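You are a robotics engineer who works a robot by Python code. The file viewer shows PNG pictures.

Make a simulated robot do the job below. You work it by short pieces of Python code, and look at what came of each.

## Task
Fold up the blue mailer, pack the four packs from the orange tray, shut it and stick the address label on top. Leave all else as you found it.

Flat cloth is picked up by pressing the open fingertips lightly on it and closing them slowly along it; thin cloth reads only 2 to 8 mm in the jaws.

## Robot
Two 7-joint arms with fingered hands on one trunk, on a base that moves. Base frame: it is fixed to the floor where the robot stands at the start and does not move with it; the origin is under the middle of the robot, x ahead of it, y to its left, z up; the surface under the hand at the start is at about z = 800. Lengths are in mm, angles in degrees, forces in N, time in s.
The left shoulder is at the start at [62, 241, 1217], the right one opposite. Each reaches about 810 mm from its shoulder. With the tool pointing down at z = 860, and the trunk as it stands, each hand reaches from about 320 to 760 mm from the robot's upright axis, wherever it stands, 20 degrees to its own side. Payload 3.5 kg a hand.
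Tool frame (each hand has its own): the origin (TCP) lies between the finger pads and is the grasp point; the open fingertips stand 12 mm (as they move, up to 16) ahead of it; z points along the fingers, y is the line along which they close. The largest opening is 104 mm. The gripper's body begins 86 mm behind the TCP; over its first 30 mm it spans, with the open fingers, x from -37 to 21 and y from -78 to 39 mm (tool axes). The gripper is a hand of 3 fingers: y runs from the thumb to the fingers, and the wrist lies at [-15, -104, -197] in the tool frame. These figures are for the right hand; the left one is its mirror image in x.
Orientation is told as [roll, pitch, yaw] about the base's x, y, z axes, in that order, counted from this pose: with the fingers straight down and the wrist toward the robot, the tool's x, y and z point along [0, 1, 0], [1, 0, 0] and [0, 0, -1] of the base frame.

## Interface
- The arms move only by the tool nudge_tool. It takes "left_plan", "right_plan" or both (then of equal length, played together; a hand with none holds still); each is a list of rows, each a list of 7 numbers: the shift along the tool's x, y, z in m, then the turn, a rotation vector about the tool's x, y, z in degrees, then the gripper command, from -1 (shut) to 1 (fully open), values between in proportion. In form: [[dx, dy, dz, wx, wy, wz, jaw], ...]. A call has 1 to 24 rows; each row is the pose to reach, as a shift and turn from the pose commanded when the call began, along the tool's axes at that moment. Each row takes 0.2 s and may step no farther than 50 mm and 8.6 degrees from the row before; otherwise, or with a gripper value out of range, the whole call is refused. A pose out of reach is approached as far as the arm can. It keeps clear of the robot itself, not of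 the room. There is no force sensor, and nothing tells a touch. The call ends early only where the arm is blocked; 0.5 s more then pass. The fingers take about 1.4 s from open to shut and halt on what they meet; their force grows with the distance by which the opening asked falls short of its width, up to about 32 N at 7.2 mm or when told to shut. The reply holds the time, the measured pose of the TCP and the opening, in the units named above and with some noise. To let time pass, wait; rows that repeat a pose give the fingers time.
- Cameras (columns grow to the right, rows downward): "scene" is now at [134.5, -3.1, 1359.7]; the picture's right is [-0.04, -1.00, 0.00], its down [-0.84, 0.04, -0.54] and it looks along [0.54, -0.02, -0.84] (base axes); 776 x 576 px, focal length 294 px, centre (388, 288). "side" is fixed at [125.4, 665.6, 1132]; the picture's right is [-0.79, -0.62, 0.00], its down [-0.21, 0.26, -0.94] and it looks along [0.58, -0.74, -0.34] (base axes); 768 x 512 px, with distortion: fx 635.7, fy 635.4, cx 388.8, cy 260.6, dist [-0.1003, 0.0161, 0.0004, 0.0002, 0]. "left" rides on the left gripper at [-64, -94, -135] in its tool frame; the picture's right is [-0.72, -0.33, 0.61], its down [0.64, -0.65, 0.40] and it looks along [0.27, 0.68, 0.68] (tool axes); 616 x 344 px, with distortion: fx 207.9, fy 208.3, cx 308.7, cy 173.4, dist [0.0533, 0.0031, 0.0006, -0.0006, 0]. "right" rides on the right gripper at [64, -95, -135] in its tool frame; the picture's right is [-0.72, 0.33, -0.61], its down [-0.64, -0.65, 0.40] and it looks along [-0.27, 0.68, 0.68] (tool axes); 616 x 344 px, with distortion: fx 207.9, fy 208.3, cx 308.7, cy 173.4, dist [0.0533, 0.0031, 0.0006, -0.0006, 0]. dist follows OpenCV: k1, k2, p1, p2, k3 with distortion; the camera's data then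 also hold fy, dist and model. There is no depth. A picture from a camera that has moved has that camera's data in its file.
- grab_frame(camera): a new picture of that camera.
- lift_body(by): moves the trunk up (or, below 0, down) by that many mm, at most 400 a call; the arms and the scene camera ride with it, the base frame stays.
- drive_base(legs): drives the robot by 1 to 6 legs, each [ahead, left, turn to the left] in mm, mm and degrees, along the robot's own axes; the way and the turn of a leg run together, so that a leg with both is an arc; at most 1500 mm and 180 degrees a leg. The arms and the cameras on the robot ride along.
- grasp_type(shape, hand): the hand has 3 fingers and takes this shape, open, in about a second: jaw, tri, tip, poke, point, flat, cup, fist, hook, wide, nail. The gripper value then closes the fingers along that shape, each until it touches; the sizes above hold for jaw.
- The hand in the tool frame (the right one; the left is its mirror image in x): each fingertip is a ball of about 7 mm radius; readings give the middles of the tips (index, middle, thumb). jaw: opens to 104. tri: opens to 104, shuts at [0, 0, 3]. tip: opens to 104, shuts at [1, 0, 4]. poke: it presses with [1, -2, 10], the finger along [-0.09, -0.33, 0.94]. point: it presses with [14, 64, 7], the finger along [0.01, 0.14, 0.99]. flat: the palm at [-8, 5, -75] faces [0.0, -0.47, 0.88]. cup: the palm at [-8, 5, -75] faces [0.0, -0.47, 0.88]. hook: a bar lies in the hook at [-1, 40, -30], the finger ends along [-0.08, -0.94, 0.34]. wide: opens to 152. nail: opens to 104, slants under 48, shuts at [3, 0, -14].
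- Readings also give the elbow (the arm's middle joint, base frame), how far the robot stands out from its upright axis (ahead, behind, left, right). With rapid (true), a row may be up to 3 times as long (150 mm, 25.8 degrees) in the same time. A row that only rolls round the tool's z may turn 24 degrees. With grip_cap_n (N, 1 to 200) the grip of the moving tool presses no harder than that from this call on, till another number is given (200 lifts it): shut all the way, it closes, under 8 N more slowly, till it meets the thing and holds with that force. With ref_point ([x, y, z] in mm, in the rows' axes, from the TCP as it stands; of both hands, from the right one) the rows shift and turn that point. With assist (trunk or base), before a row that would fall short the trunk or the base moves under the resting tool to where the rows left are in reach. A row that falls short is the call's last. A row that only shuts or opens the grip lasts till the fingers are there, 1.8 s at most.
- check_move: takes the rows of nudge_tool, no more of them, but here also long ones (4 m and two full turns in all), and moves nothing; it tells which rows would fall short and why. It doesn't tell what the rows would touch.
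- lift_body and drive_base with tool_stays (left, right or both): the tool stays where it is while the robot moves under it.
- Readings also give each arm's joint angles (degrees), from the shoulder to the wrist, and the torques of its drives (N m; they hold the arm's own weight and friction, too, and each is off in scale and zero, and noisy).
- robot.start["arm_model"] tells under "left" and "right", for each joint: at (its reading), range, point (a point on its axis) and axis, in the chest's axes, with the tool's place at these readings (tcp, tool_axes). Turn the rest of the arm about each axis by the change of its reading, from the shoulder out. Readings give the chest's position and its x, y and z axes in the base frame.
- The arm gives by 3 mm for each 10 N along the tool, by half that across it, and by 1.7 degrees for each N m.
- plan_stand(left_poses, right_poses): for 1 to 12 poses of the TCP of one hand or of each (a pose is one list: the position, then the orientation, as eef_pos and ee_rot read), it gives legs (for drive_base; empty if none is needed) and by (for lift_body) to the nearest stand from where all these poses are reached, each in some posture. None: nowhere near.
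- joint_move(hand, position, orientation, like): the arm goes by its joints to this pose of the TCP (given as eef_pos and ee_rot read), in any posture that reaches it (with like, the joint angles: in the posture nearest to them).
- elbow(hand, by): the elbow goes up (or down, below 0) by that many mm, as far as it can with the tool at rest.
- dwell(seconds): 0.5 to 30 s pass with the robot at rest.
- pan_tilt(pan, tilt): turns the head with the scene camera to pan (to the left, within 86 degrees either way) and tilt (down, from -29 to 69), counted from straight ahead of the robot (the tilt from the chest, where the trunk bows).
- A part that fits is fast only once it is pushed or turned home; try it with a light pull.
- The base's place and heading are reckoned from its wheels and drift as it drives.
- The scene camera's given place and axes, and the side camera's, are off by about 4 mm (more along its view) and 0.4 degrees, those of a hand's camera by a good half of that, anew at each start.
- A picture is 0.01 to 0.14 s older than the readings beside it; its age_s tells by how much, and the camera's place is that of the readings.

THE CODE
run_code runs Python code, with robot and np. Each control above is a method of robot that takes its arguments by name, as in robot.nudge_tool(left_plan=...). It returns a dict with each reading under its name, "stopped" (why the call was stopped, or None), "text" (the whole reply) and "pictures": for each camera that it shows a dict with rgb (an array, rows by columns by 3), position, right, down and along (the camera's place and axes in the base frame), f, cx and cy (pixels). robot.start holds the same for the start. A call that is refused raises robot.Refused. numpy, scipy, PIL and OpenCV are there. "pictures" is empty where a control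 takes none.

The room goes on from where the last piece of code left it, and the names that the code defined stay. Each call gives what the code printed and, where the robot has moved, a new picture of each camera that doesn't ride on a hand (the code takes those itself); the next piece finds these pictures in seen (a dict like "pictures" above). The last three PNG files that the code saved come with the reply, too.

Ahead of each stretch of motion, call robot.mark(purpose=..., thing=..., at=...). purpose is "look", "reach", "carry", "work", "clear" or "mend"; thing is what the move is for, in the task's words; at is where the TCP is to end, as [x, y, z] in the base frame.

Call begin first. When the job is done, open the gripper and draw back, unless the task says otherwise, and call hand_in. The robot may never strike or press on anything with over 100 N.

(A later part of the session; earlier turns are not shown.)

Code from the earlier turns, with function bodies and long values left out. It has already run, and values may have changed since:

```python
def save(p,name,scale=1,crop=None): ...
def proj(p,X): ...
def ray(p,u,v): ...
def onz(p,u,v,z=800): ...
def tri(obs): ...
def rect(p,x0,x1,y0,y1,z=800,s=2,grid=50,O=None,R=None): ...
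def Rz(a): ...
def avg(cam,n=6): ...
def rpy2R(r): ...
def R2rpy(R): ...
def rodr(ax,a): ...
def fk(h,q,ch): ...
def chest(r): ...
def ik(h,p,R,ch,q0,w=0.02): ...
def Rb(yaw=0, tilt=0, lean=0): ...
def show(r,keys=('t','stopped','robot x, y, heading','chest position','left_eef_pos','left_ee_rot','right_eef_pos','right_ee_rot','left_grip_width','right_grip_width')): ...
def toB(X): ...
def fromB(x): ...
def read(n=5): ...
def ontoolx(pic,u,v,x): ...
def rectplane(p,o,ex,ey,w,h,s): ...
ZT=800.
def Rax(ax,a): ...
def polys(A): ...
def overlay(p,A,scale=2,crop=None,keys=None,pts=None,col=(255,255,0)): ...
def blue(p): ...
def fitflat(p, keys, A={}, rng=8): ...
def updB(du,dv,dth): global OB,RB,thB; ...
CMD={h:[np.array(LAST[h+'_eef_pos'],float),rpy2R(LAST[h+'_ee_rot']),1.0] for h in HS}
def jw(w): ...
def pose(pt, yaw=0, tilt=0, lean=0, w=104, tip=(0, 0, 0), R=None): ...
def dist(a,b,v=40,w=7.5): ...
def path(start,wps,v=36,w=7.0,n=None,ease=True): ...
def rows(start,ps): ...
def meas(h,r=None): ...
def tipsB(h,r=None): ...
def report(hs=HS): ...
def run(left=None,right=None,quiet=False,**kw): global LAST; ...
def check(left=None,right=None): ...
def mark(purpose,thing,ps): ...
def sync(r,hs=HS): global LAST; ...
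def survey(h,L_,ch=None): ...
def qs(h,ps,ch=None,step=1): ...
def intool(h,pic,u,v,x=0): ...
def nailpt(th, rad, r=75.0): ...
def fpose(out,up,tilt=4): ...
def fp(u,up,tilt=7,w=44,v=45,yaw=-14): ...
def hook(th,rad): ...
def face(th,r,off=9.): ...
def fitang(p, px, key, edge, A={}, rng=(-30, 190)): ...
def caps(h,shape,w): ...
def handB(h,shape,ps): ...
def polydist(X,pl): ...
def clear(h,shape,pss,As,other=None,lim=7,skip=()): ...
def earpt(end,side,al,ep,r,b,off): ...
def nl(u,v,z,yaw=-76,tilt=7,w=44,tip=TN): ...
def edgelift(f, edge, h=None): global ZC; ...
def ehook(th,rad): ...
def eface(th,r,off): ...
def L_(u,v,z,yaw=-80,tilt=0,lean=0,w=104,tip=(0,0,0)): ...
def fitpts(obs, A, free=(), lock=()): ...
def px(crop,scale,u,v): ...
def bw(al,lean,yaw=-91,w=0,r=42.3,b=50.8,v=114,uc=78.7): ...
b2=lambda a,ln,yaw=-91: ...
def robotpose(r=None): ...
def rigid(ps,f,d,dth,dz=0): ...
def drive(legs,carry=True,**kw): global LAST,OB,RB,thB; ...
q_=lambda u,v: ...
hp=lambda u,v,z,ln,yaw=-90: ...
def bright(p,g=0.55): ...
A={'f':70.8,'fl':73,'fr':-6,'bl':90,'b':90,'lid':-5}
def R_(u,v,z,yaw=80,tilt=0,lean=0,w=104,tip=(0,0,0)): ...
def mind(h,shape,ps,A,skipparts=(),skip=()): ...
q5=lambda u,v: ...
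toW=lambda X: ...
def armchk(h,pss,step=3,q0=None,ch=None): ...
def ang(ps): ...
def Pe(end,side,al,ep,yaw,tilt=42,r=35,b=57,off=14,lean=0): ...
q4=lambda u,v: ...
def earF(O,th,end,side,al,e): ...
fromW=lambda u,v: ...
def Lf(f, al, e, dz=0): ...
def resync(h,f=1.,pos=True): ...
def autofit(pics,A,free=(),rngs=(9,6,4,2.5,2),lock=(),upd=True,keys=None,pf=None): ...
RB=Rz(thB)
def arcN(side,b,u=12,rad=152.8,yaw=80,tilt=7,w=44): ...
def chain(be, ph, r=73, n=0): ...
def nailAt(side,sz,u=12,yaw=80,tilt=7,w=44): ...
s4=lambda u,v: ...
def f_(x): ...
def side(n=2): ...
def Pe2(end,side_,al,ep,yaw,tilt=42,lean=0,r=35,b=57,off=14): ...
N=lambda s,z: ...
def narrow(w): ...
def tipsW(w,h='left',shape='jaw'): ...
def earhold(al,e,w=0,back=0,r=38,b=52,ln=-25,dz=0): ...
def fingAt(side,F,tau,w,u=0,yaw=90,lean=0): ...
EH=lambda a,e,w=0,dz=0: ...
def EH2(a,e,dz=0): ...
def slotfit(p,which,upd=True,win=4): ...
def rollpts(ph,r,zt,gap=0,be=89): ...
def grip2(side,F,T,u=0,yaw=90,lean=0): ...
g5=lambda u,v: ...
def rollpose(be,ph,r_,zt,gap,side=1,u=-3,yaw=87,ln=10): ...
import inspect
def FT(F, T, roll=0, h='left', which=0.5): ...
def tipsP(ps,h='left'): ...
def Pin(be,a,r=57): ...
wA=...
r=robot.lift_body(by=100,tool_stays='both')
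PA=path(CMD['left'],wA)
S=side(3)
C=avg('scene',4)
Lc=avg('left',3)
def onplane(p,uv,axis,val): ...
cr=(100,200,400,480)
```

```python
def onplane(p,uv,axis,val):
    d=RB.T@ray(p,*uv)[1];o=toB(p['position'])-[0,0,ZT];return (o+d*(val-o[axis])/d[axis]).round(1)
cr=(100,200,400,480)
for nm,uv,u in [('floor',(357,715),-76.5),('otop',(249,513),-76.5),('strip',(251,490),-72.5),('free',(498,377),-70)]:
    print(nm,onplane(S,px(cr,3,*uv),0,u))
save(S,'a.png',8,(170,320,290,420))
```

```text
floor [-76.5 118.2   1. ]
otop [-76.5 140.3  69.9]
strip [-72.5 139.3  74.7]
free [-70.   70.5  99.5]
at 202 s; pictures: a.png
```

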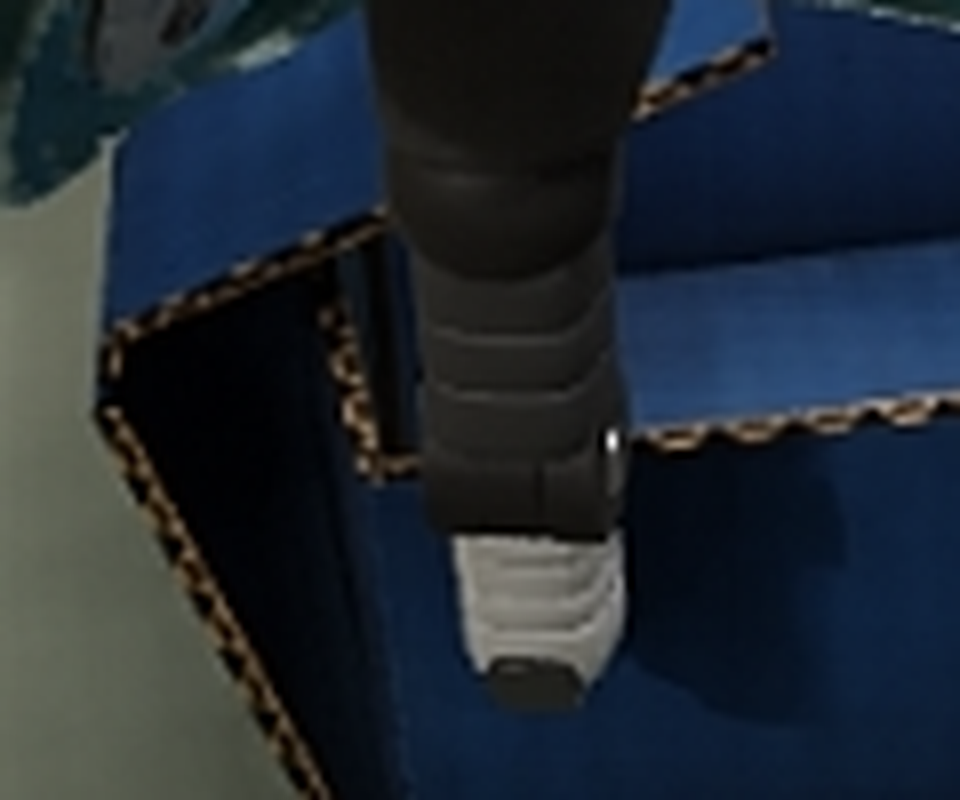

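```python
wB=[FT([-9,71,107],[-96,95,60],0,which=0),FT([-9,61,104],[-86.5,92,59],0,which=0),FT([-9,57,96],[-86.5,92,59],0,which=0)]
PB=path(CMD['left'],wB,v=12,w=4)
for p in wB: print(ang(p),round((p[2]+1)*52),tipsP(p).tolist())
mark('work','front wall and left side wall of the mailer',PB)
run(left=PB)
A.update(f=88,ol=86,il=87)
def look(cs=(100,200,400,480),cc=(280,250,490,400),keys=['ol','il','f','floor','b'],hand='left'):
    global S,C,Hc
    S=side(3);C=avg('scene',4);Hc=avg(hand,3)
    save(overlay(S,A,900/(cs[2]-cs[0]),cs,keys=keys),'a.png');save(overlay(C,A,1050/(cc[2]-cc[0]),cc,keys=keys),'b.png');save(Hc,'c.png',2)
look()
```

```text
[-11.6  28.   -1.8] 88 [[-9.0, 71.0, 107.0], [-4.9, 88.0, 106.5], [-96.0, 95.0, 60.0]]
[-17.7  28.8  -2. ] 81 [[-9.0, 61.0, 104.0], [-3.2, 77.5, 103.5], [-86.5, 92.0, 59.0]]
[-20.2  24.   -1.6] 78 [[-9.0, 57.0, 96.0], [-2.6, 73.3, 95.6], [-86.5, 92.0, 59.0]]
["left joints allow a turn about the tool's z of: [40.0, -70.0]"]
t 203.4
left tcp [-47.4  78.3  82.5] err [-0.1  0.7  2.3] rot [-0.  -0.4 -0.1] w 88.1 tips [[-9.9, 57.6, 97.8], [2.5, 71.0, 101.3], [-107.6, 100.5, 55.6]] q [8.0, 46.0, -44.0, 124.0, 10.0, -32.0, 30.0]
right tcp [  25.9 -109.9   34.2] err [ 2.   1.5 -1.7] rot [ 0.2 -0.   0.1] w 2.2 tips [[22.1, -103.4, 29.4], [36.0, -107.2, 35.7], [24.2, -115.7, 32.7]] q [25.0, 35.0, -54.0, 114.0, 24.0, -55.0, -12.0]
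at 204 s; pictures: scene, side, a.png, b.png, c.png
```

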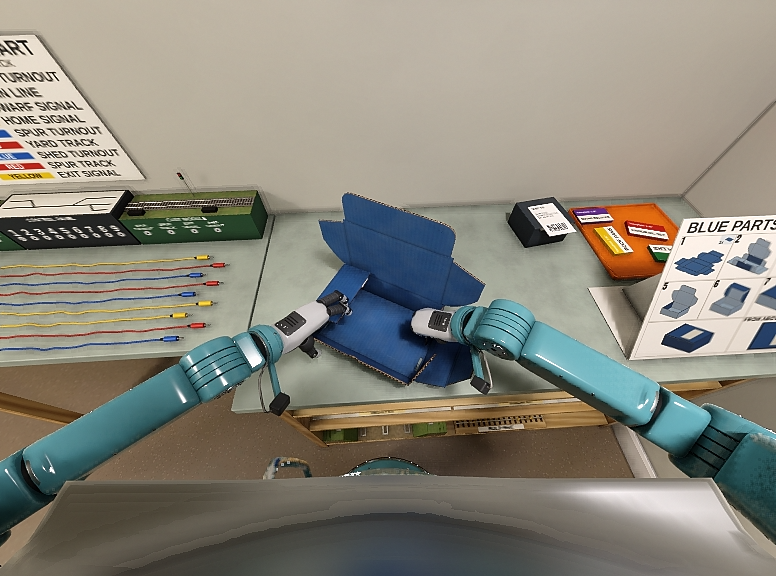

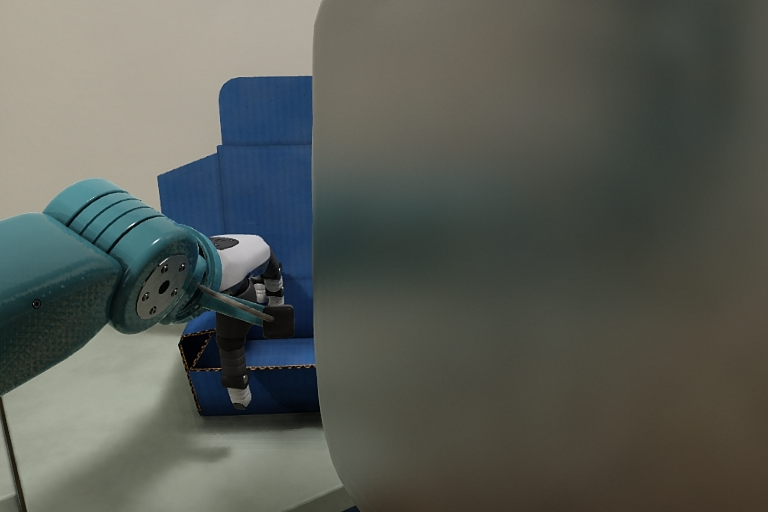

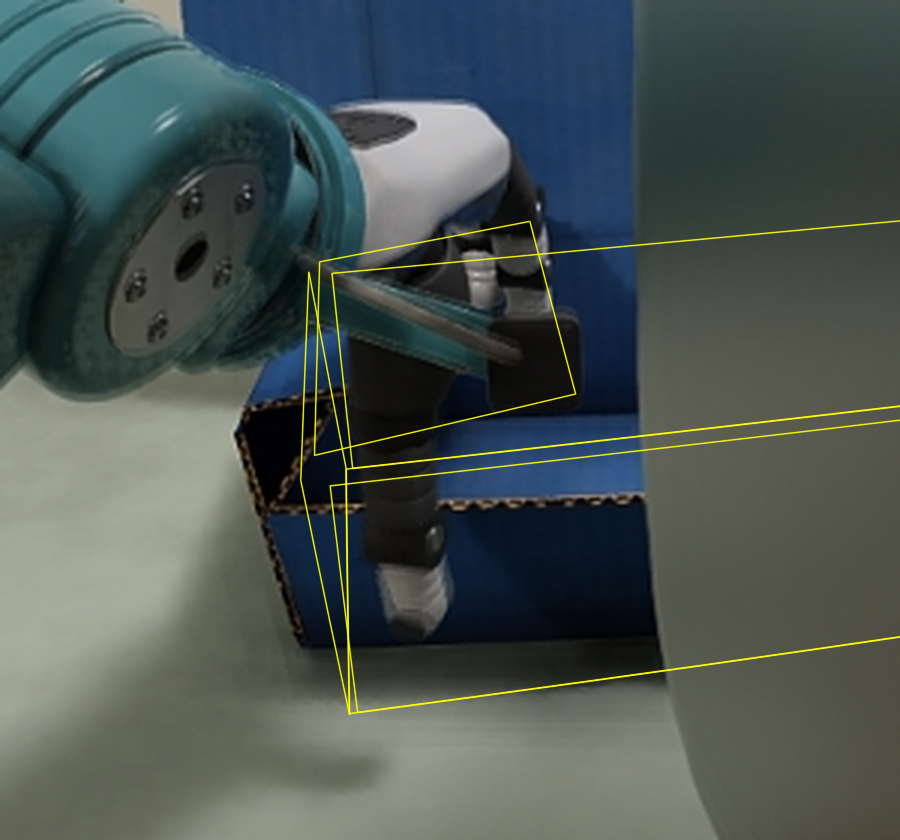

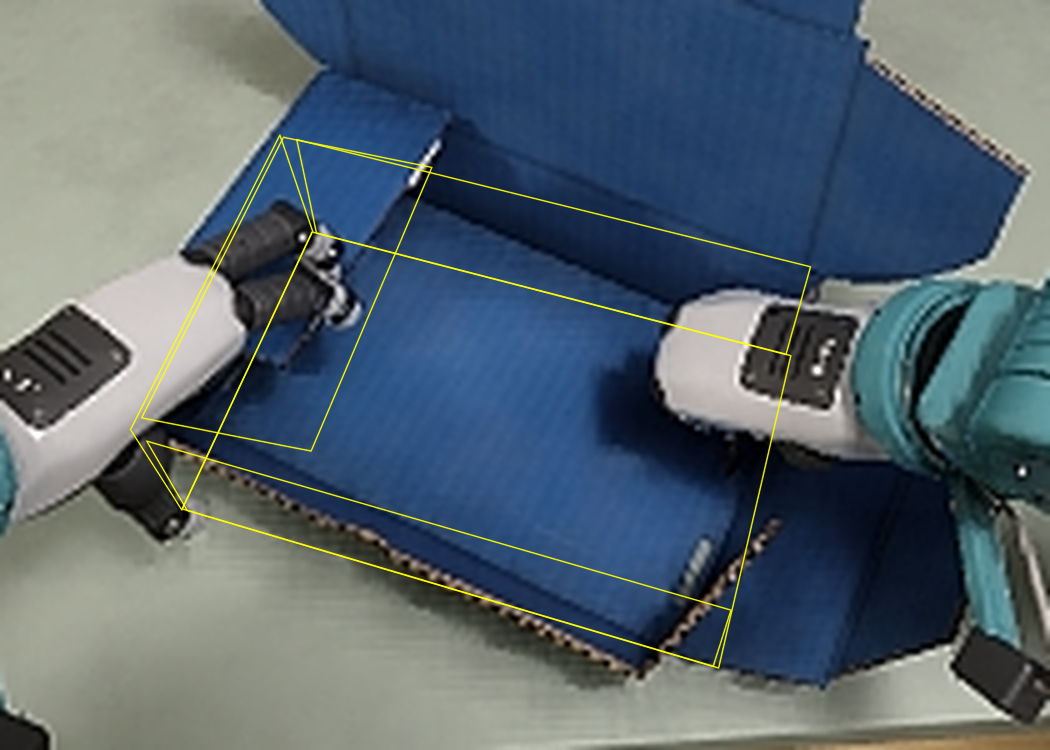

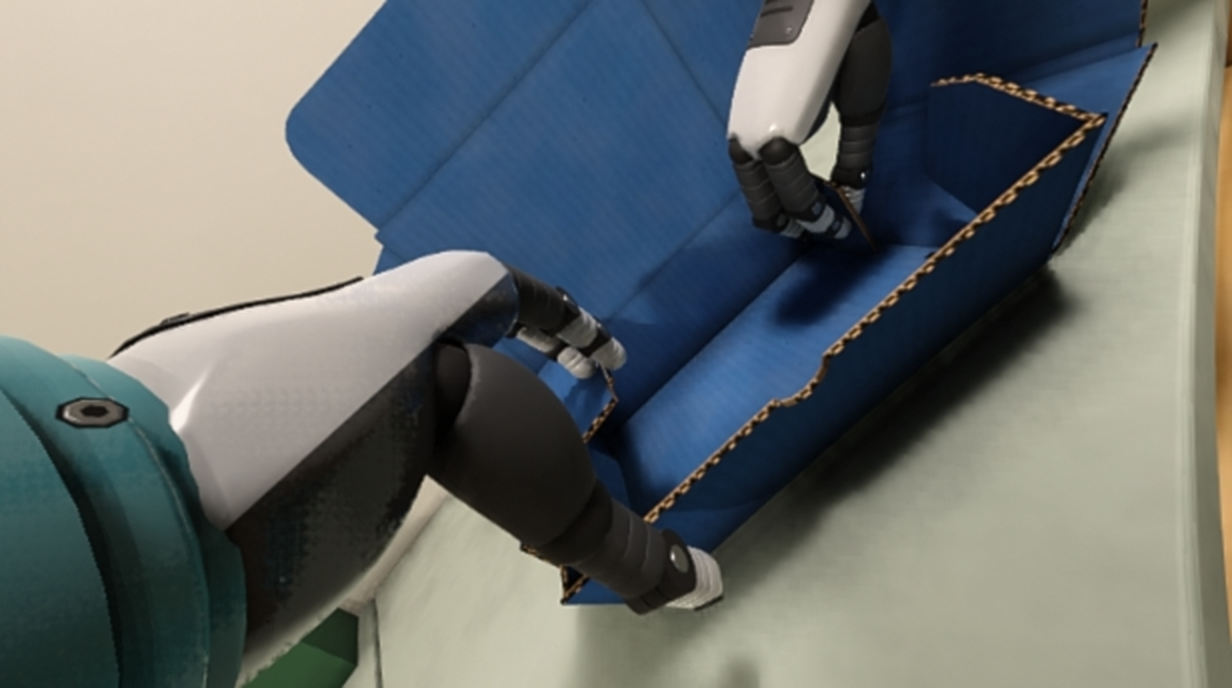

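```python
r=robot.grab_frame(camera='left');print(r['text'])
if 'left_eef_pos' in r: LAST=r;report()
S=side(3);C=avg('scene',4);Hc=avg('left',3)
save(S,'a.png',5,(140,240,330,440));save(C,'b.png',5,(280,250,490,400));save(Hc,'c.png',4,(220,130,420,330))
```

```text
taken
at 204 s; pictures: a.png, b.png, c.png
```

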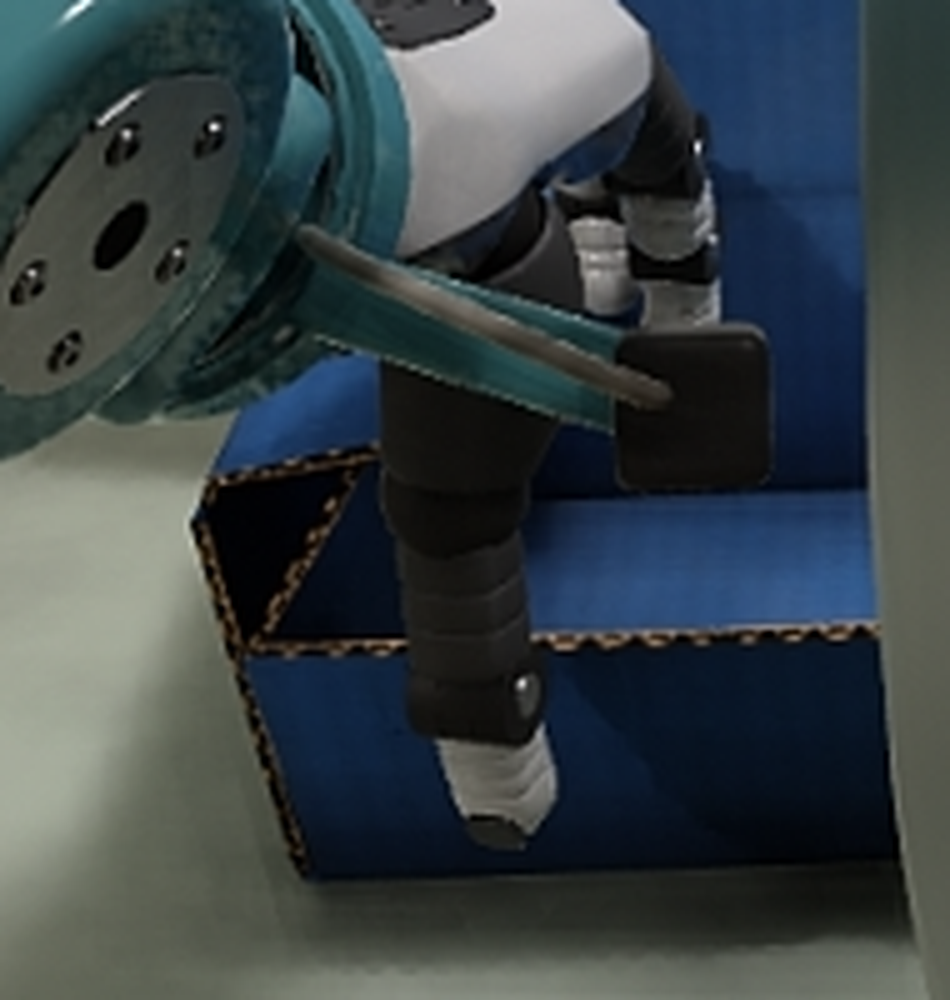

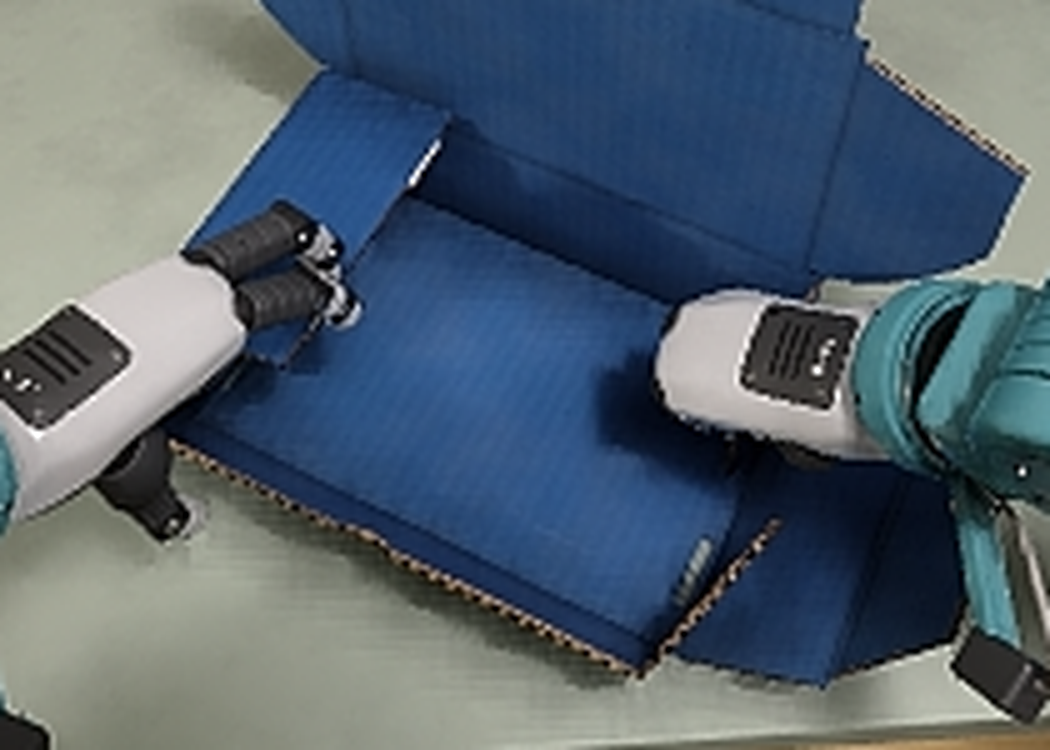

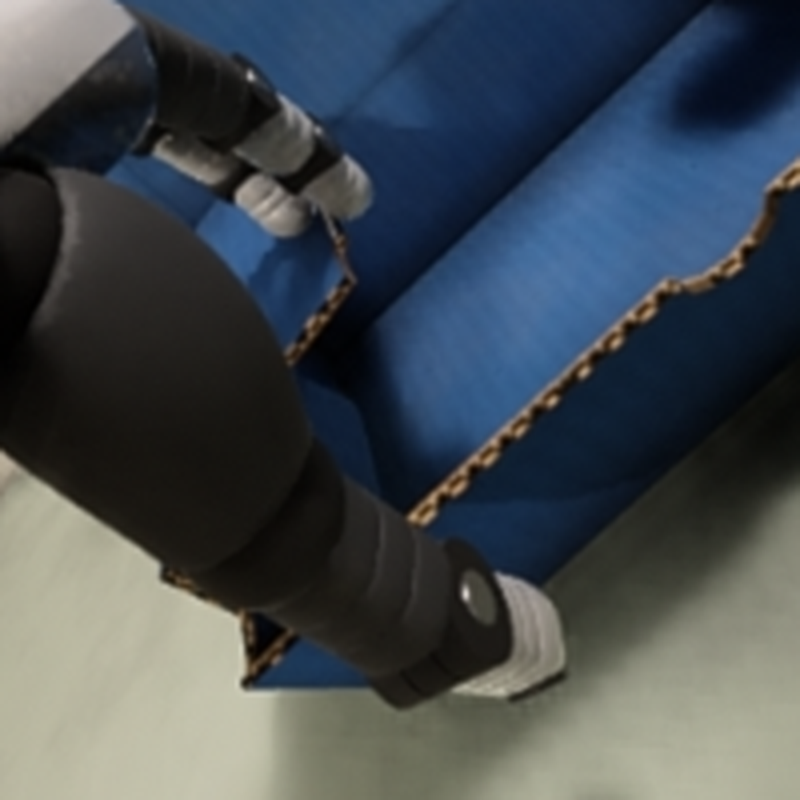

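```python
print(LAST['left_fingertips'],LAST['left_grip_width'],CMD['left'][2])
r=robot.dwell(seconds=0.5);LAST=r;print(r['text']);report()
S=side(3);C=avg('scene',6);Hc=avg('left',3)
cc=(280,250,490,400)
obs=[(C,px(cc,5,642,680),'f',1),(C,px(cc,5,1028,172),'dr',6),(C,px(cc,5,826,686),'or',1),(S,px((140,240,330,440),5,308,878),'f',3),(S,px((140,240,330,440),5,245,648),'f',2),(C,px(cc,5,778,520),'fr',3)]
print(polys(A)['f'],polys(A)['or'])
x=fitpts(obs[:5],A,free=['f','b'])
```

```text
[[-6.3, 44.9, 3.6], [10.6, 52.7, 2.9], [-0.3, -69.6, -1.9]] 88.1 0.5060884790635432
t: 204.2
left_eef_pos: [533.7, 337.7, 881.7]
left_ee_rot: [-1.5, -24.6, -57.5]
left_grip_width: 81.8
left_shape: jaw
left_fingertips: [[-6.5, 45.3, 3.8], [10.6, 50.9, 4.3], [-0.1, -47.1, 2.9]]
left_joint angles: [8.2, 46.2, -43.6, 123.5, 9.7, -31.6, 29.6]
left_joint torques: [2.4, 5.76, 3.41, 3.65, 0.07, -0.19, 0.07]
left_elbow: [359.1, 759.2, 1041.5]
right_eef_pos: [478.1, 146.2, 835.8]
right_ee_rot: [-19.6, -0.3, 46.2]
right_grip_width: 1.0
right_shape: jaw
right_fingertips: [[5.9, 6.0, 3.0], [-12.8, 3.6, 2.6], [1.1, -6.0, 0.9]]
right_joint angles: [24.9, 35.0, -54.6, 113.7, 24.3, -55.2, -12.0]
right_joint torques: [6.44, 3.4, 2.49, 2.98, -0.02, 0.14, 0.09]
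right_elbow: [135.1, -50.8, 1025.9]
trunk travel left (down, up): [-358.0, 396.0]
robot x, y, heading: [127.8, 370.2, -20.4]
stands out: [454.0, 240.0, 519.0, 467.0]
chest position: [154.4, 360.9, 1264.8]
chest axes: [[0.9346, -0.3454, -0.0849], [0.3466, 0.938, 0.0], [0.0797, -0.0294, 0.9964]]
head pan, tilt: [0.0, 55.0]
left tcp [-46.2  78.1  81.7] err [1.1 0.5 1.5] rot [-0.1 -0.6 -0.1] w 81.8 tips [[-8.5, 57.0, 97.3], [2.6, 71.1, 98.7], [-85.3, 92.4, 59.5]] q [8.0, 46.0, -44.0, 124.0, 10.0, -32.0, 30.0]
right tcp [  25.  -108.2   35.8] err [ 1.1  3.2 -0.1] rot [0.3 0.1 0.2] w 1.0 tips [[21.1, -101.7, 31.0], [38.2, -106.1, 37.7], [23.5, -114.1, 34.6]] q [25.0, 35.0, -55.0, 114.0, 24.0, -55.0, -12.0]
[[ -76.         -118.          801.5       ]
 [ -78.61746225 -118.          876.45431203]
 [ -78.61746225  118.          876.45431203]
 [ -76.          118.          801.5       ]] [[ -76.5        -120.3         801.5       ]
 [ -76.5        -174.44034947  855.82966555]
 [  76.5        -174.44034947  855.82966555]
 [  76.5        -120.3         801.5       ]]
fit [16.9  3.2 -9.4] {'f': np.float64(63.3), 'b': np.float64(89.1)} res [1.3, 0.5, 0.5, 0.2, -1.0, -1.3, 1.3, 0.5, -2.2, -0.2]
at 204 s; pictures: scene, side
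```

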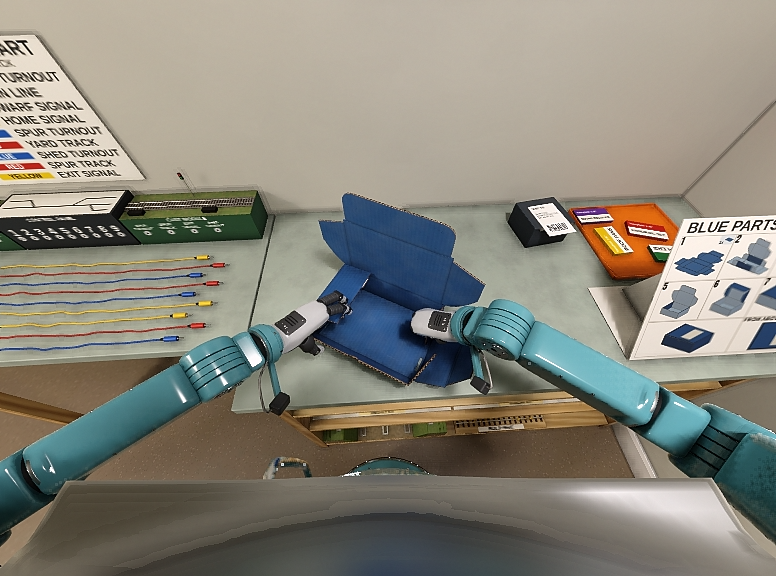

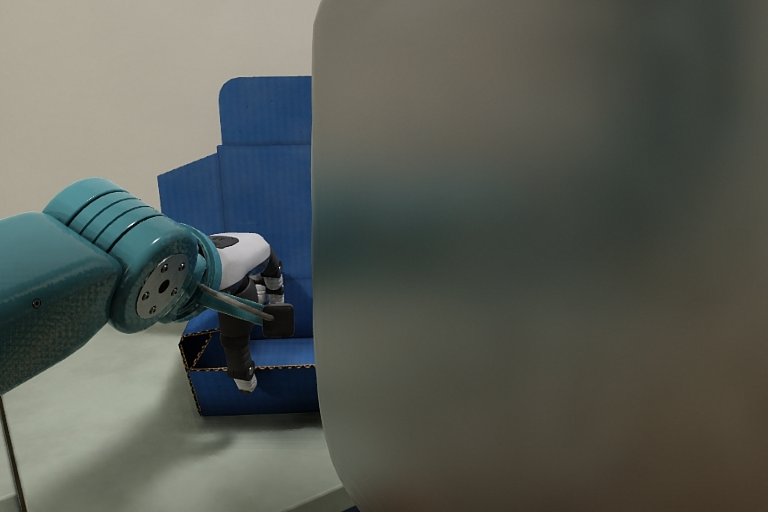

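```python
updB(*x[:3]);A.update(f=63,br=88,ol=82,il=86,fl=110)
autofit(C,A,free=['f','b','or','ir'],keys=['f','lid','dr','dl','tuck','or'])
report()
save(overlay(S,A,5,(140,240,330,440),keys=['ol','il','f','fl','floor']),'a.png');save(overlay(C,A,5,(280,240,500,400)),'b.png')
cr=(140,240,330,440)
for nm,uv,u in [('floor',(305,875),-76.5),('otop',(197,520),-76.5),('strip',(212,485),-72.5),('pt',(378,452),-72)]:
    print(nm,onplane(S,px(cr,5,*uv),0,u))
print(A)
```

```text
B [538.9 239.9   0. ] -46.51
auto [ 4.3  2.9 -0.9] {'f': 63.3, 'b': 90.8, 'or': 34.6, 'ir': 28.4} n 137 med 0.34
B [544.  238.8   0. ] -47.4
left tcp [-79.8  59.4  81.7] err [1.  0.7 1.5] rot [ 0.  -0.6 -0.1] w 81.8 tips [[-38.9, 45.4, 97.3], [-30.5, 61.3, 98.7], [-120.8, 66.5, 59.5]] q [8.0, 46.0, -44.0, 124.0, 10.0, -32.0, 30.0]
right tcp [  23.5 -111.2   35.8] err [ 0.5  3.4 -0.1] rot [0.2 0.1 0.2] w 1.0 tips [[18.6, -105.4, 31.0], [36.2, -106.8, 37.7], [23.2, -117.2, 34.6]] q [25.0, 35.0, -55.0, 114.0, 24.0, -55.0, -12.0]
floor [-76.5 117.   -1. ]
otop [-76.5 127.9  72.2]
strip [-72.5 125.6  77. ]
pt [-72.   96.1  82.3]
{'f': 63.3, 'fl': 110, 'fr': 69.1, 'bl': 90, 'b': 90.8, 'lid': 0.9, 'br': 88, 'dr': 5.4, 'dl': 1.5, 'ol': 82, 'il': 86, 'or': 34.6, 'ir': 28.4}
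at 204 s; pictures: a.png, b.png
```

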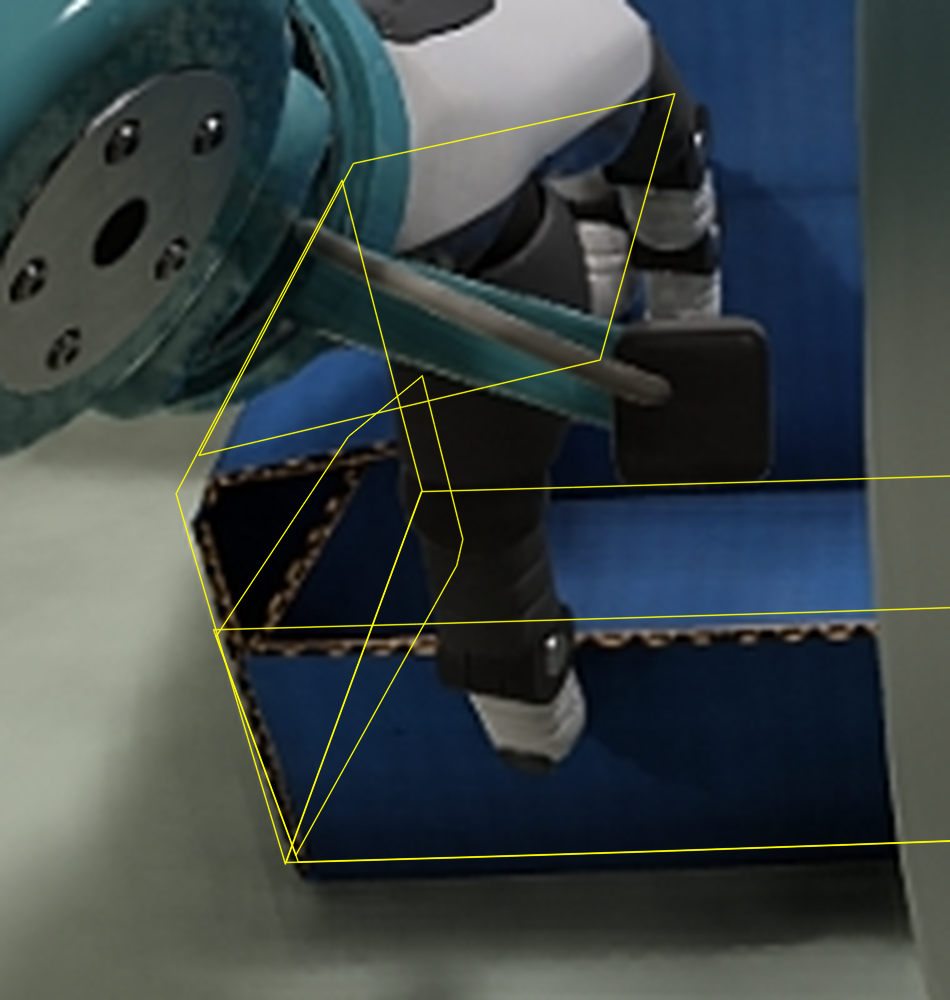

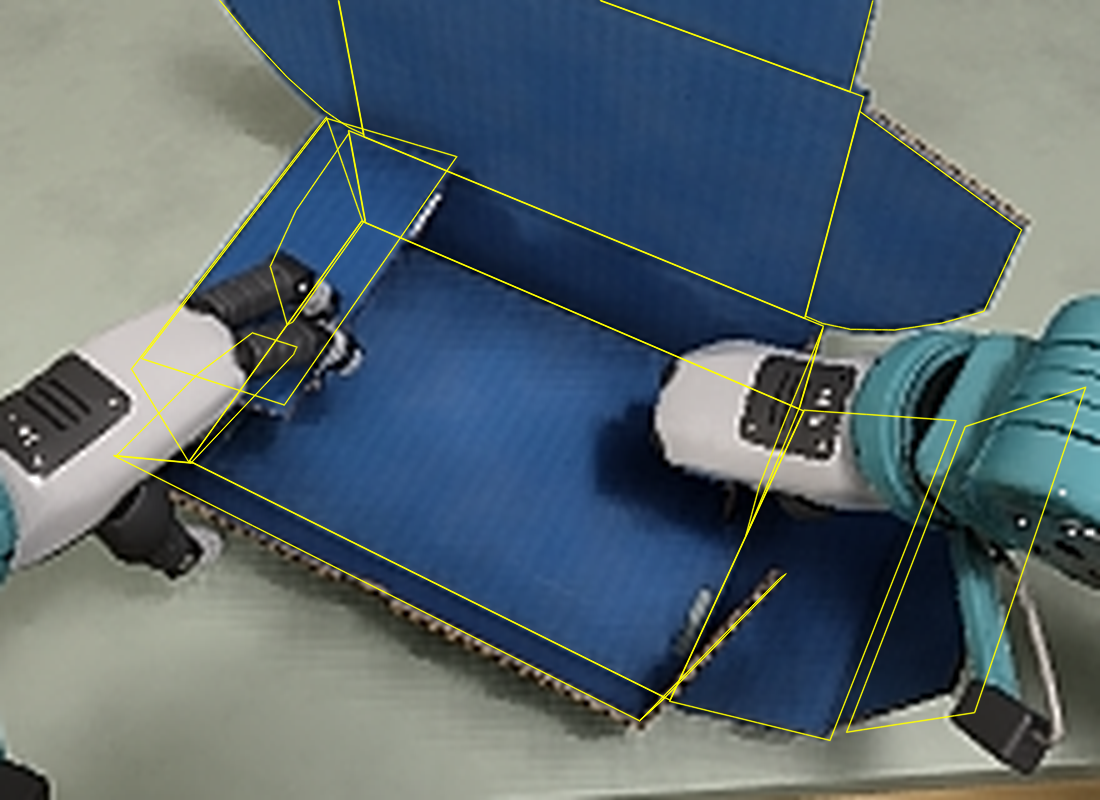

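```python
updB(-2,-1.5,0)
report()
resync('right',1.0)
pr=[CMD['right'][0]+RB@[-0.8,0,-8.5],CMD['right'][1],-1]
def FW(F,w,yaw,tilt,lean=0,which=1,h='left'):
    i,m,t=tipsW(w,h);return pose(F,yaw,tilt,lean,w=w,tip=i+(m-i)*which)
m0=tipsB('left')[1];a0=ang(CMD['left']);print(m0,a0)
p1=[CMD['left'][0].copy(),CMD['left'][1],jw(91)];print(tipsP(p1))
mark('mend','blue mailer, held down by its back right ear',[pr])
run(left=[p1]*3,right=path(CMD['right'],[pr],v=4,n=3))
```

```text
B [541.5 239.2   0. ] -47.4
left tcp [-77.8  60.9  81.7] err [1.  0.7 1.5] rot [ 0.  -0.6 -0.1] w 81.8 tips [[-36.9, 46.9, 97.3], [-28.5, 62.8, 98.7], [-118.8, 68.0, 59.5]] q [8.0, 46.0, -44.0, 124.0, 10.0, -32.0, 30.0]
right tcp [  25.5 -109.7   35.8] err [ 0.5  3.4 -0.1] rot [0.2 0.1 0.2] w 1.0 tips [[20.6, -103.9, 31.0], [38.2, -105.3, 37.7], [25.2, -115.7, 34.6]] q [25.0, 35.0, -55.0, 114.0, 24.0, -55.0, -12.0]
[-28.52408127  62.76023605  98.72802594] [-9.9 24.  -1.6]
[[ -32.1   45.8   98.6]
 [ -28.4   63.    98. ]
 [-125.5   68.3   56.7]]
["left joints allow a turn about the tool's z of: [40.0, -70.0]", "right joints allow a turn about the tool's z of: [70.0, -230.0]"]
t 205.4
left tcp [-78.8  61.6  81.4] err [-0.   1.3  1.2] rot [ 0.1 -0.4 -0. ] w 91.5 tips [[-30.8, 47.5, 100.0], [-29.2, 64.0, 99.1], [-125.1, 69.5, 56.7]] q [8.0, 46.0, -44.0, 123.0, 10.0, -32.0, 30.0]
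right tcp [  26.9 -108.9   34.7] err [2.2 0.8 7.4] rot [ 0.4 -0.5 -0. ] w 1.6 tips [[23.0, -103.5, 30.5], [35.4, -103.9, 35.5], [26.6, -114.9, 33.4]] q [25.0, 35.0, -55.0, 113.0, 24.0, -54.0, -12.0]
at 205 s; pictures: scene, side
```

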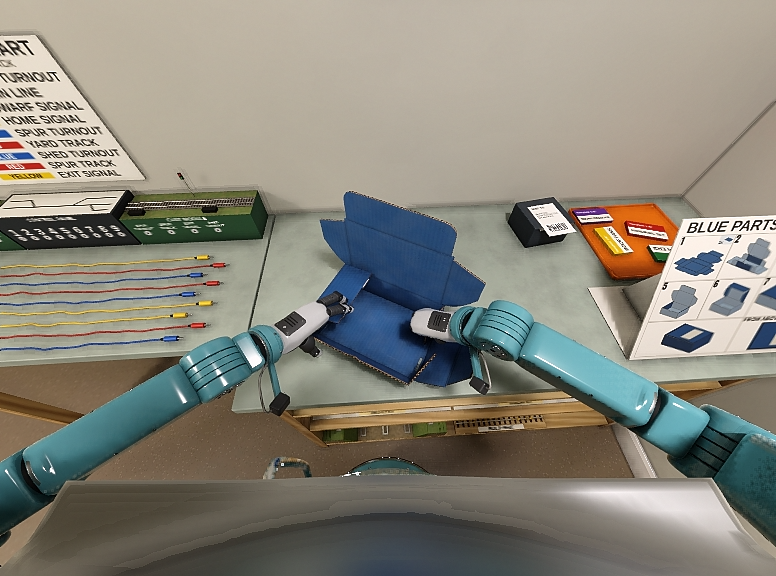

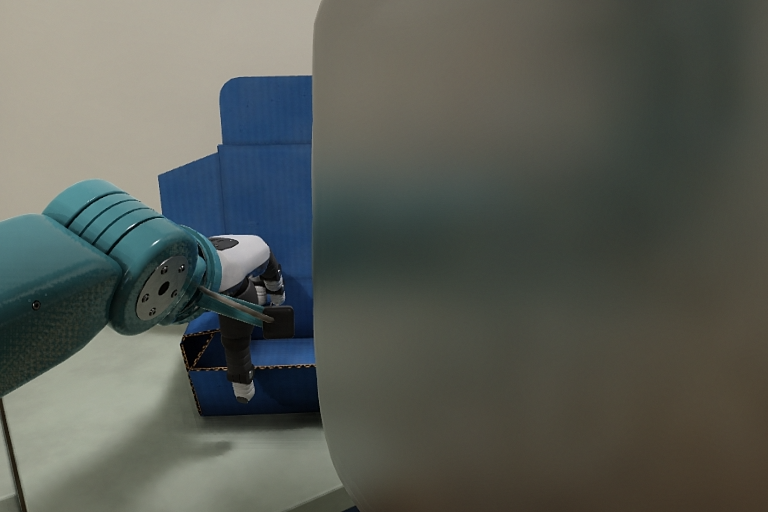

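```python
def shift(ps,du=0,dv=0,dz=0,j=None): return [ps[0]+RB@np.array([du,dv,dz],float),ps[1],ps[2] if j is None else j]
P=path(CMD['left'],[shift(CMD['left'],26,0,0)],v=8)
mark('work','front wall of the mailer',P)
run(left=P);print(LAST['left_fingertips'])
A.update(f=76)
look(cs=(140,240,330,440),cc=(280,240,500,400))
```

```text
["left joints allow a turn about the tool's z of: [40.0, -70.0]"]
t 206.9
left tcp [-53.6  60.4  80.7] err [-0.8  0.2  0.5] rot [ 0.1 -0.3 -0. ] w 91.9 tips [[-5.6, 46.4, 99.2], [-1.7, 62.6, 97.7], [-100.3, 68.4, 56.3]] q [14.0, 43.0, -46.0, 120.0, 12.0, -33.0, 28.0]
right tcp [  26.7 -109.    34.6] err [2.  0.7 7.3] rot [ 0.4 -0.5 -0. ] w 1.5 tips [[22.8, -103.6, 30.4], [35.2, -103.9, 35.4], [26.4, -115.0, 33.3]] q [25.0, 35.0, -55.0, 113.0, 24.0, -54.0, -12.0]
[[-5.4, 53.0, 3.7], [11.3, 53.3, 5.0], [-0.2, -53.2, 2.9]]
at 207 s; pictures: scene, side, a.png, b.png, c.png
```

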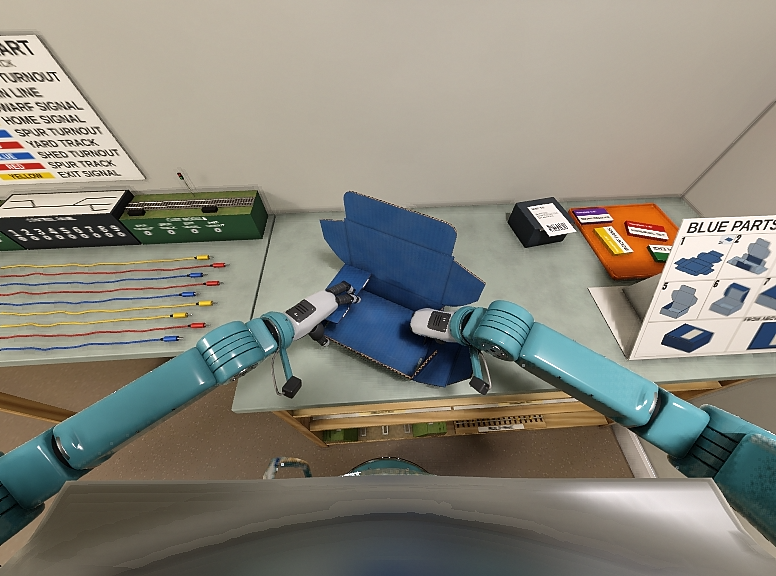

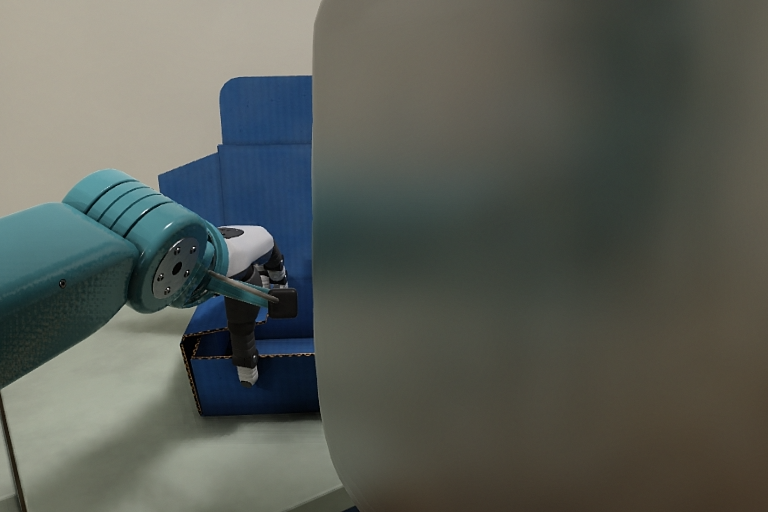

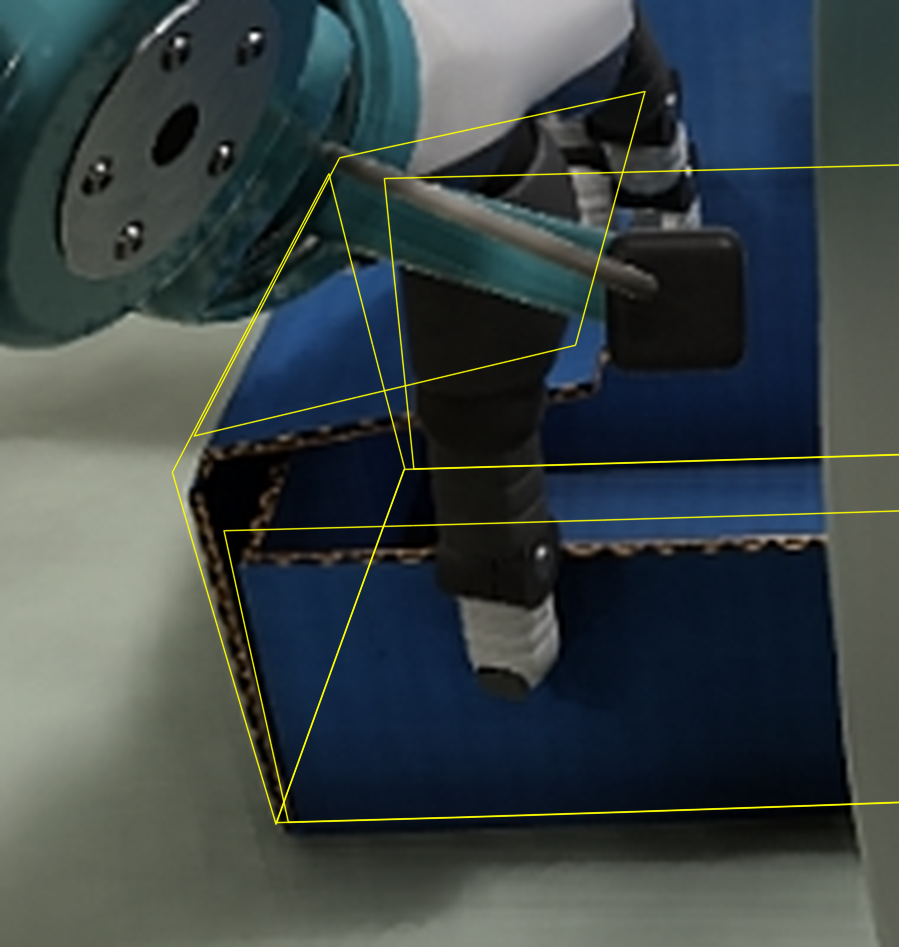

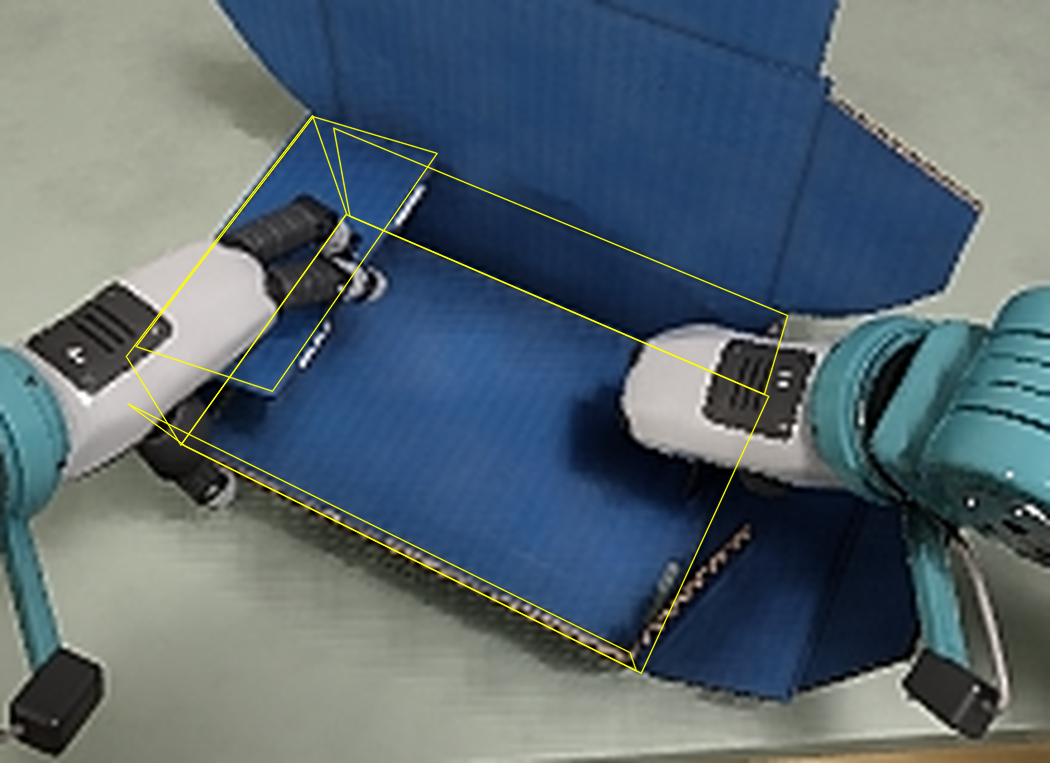

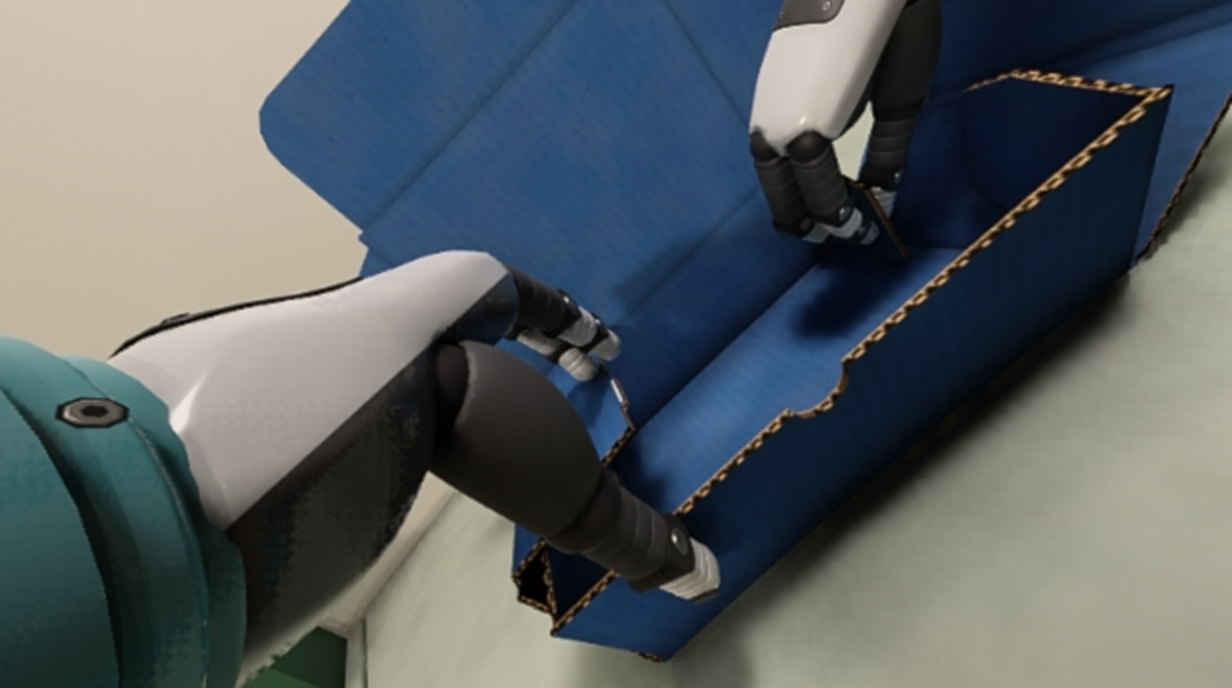

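```python
P=path(CMD['left'],[shift(CMD['left'],14,-1,-1)],v=7)
mark('work','front wall of the mailer',P)
run(left=P);print(LAST['left_fingertips'])
A.update(f=88)
look(cs=(140,240,330,440),cc=(280,240,500,400))
```

```text
["left joints allow a turn about the tool's z of: [30.0, -60.0]"]
t 208.2
left tcp [-40.   60.1  81.2] err [-1.2  0.9  2. ] rot [ 0.1 -0.3 -0. ] w 92.8 tips [[8.0, 46.1, 99.7], [11.9, 62.3, 98.2], [-88.7, 68.3, 55.8]] q [16.0, 41.0, -47.0, 117.0, 13.0, -34.0, 27.0]
right tcp [  26.7 -109.    34.6] err [2.  0.7 7.3] rot [ 0.4 -0.5 -0. ] w 1.5 tips [[22.8, -103.6, 30.4], [35.2, -103.9, 35.4], [26.4, -115.0, 33.3]] q [25.0, 35.0, -55.0, 113.0, 24.0, -54.0, -12.0]
[[-5.4, 53.0, 3.7], [11.3, 53.3, 5.0], [-0.3, -55.4, 3.0]]
at 208 s; pictures: scene, side, a.png, b.png, c.png
```

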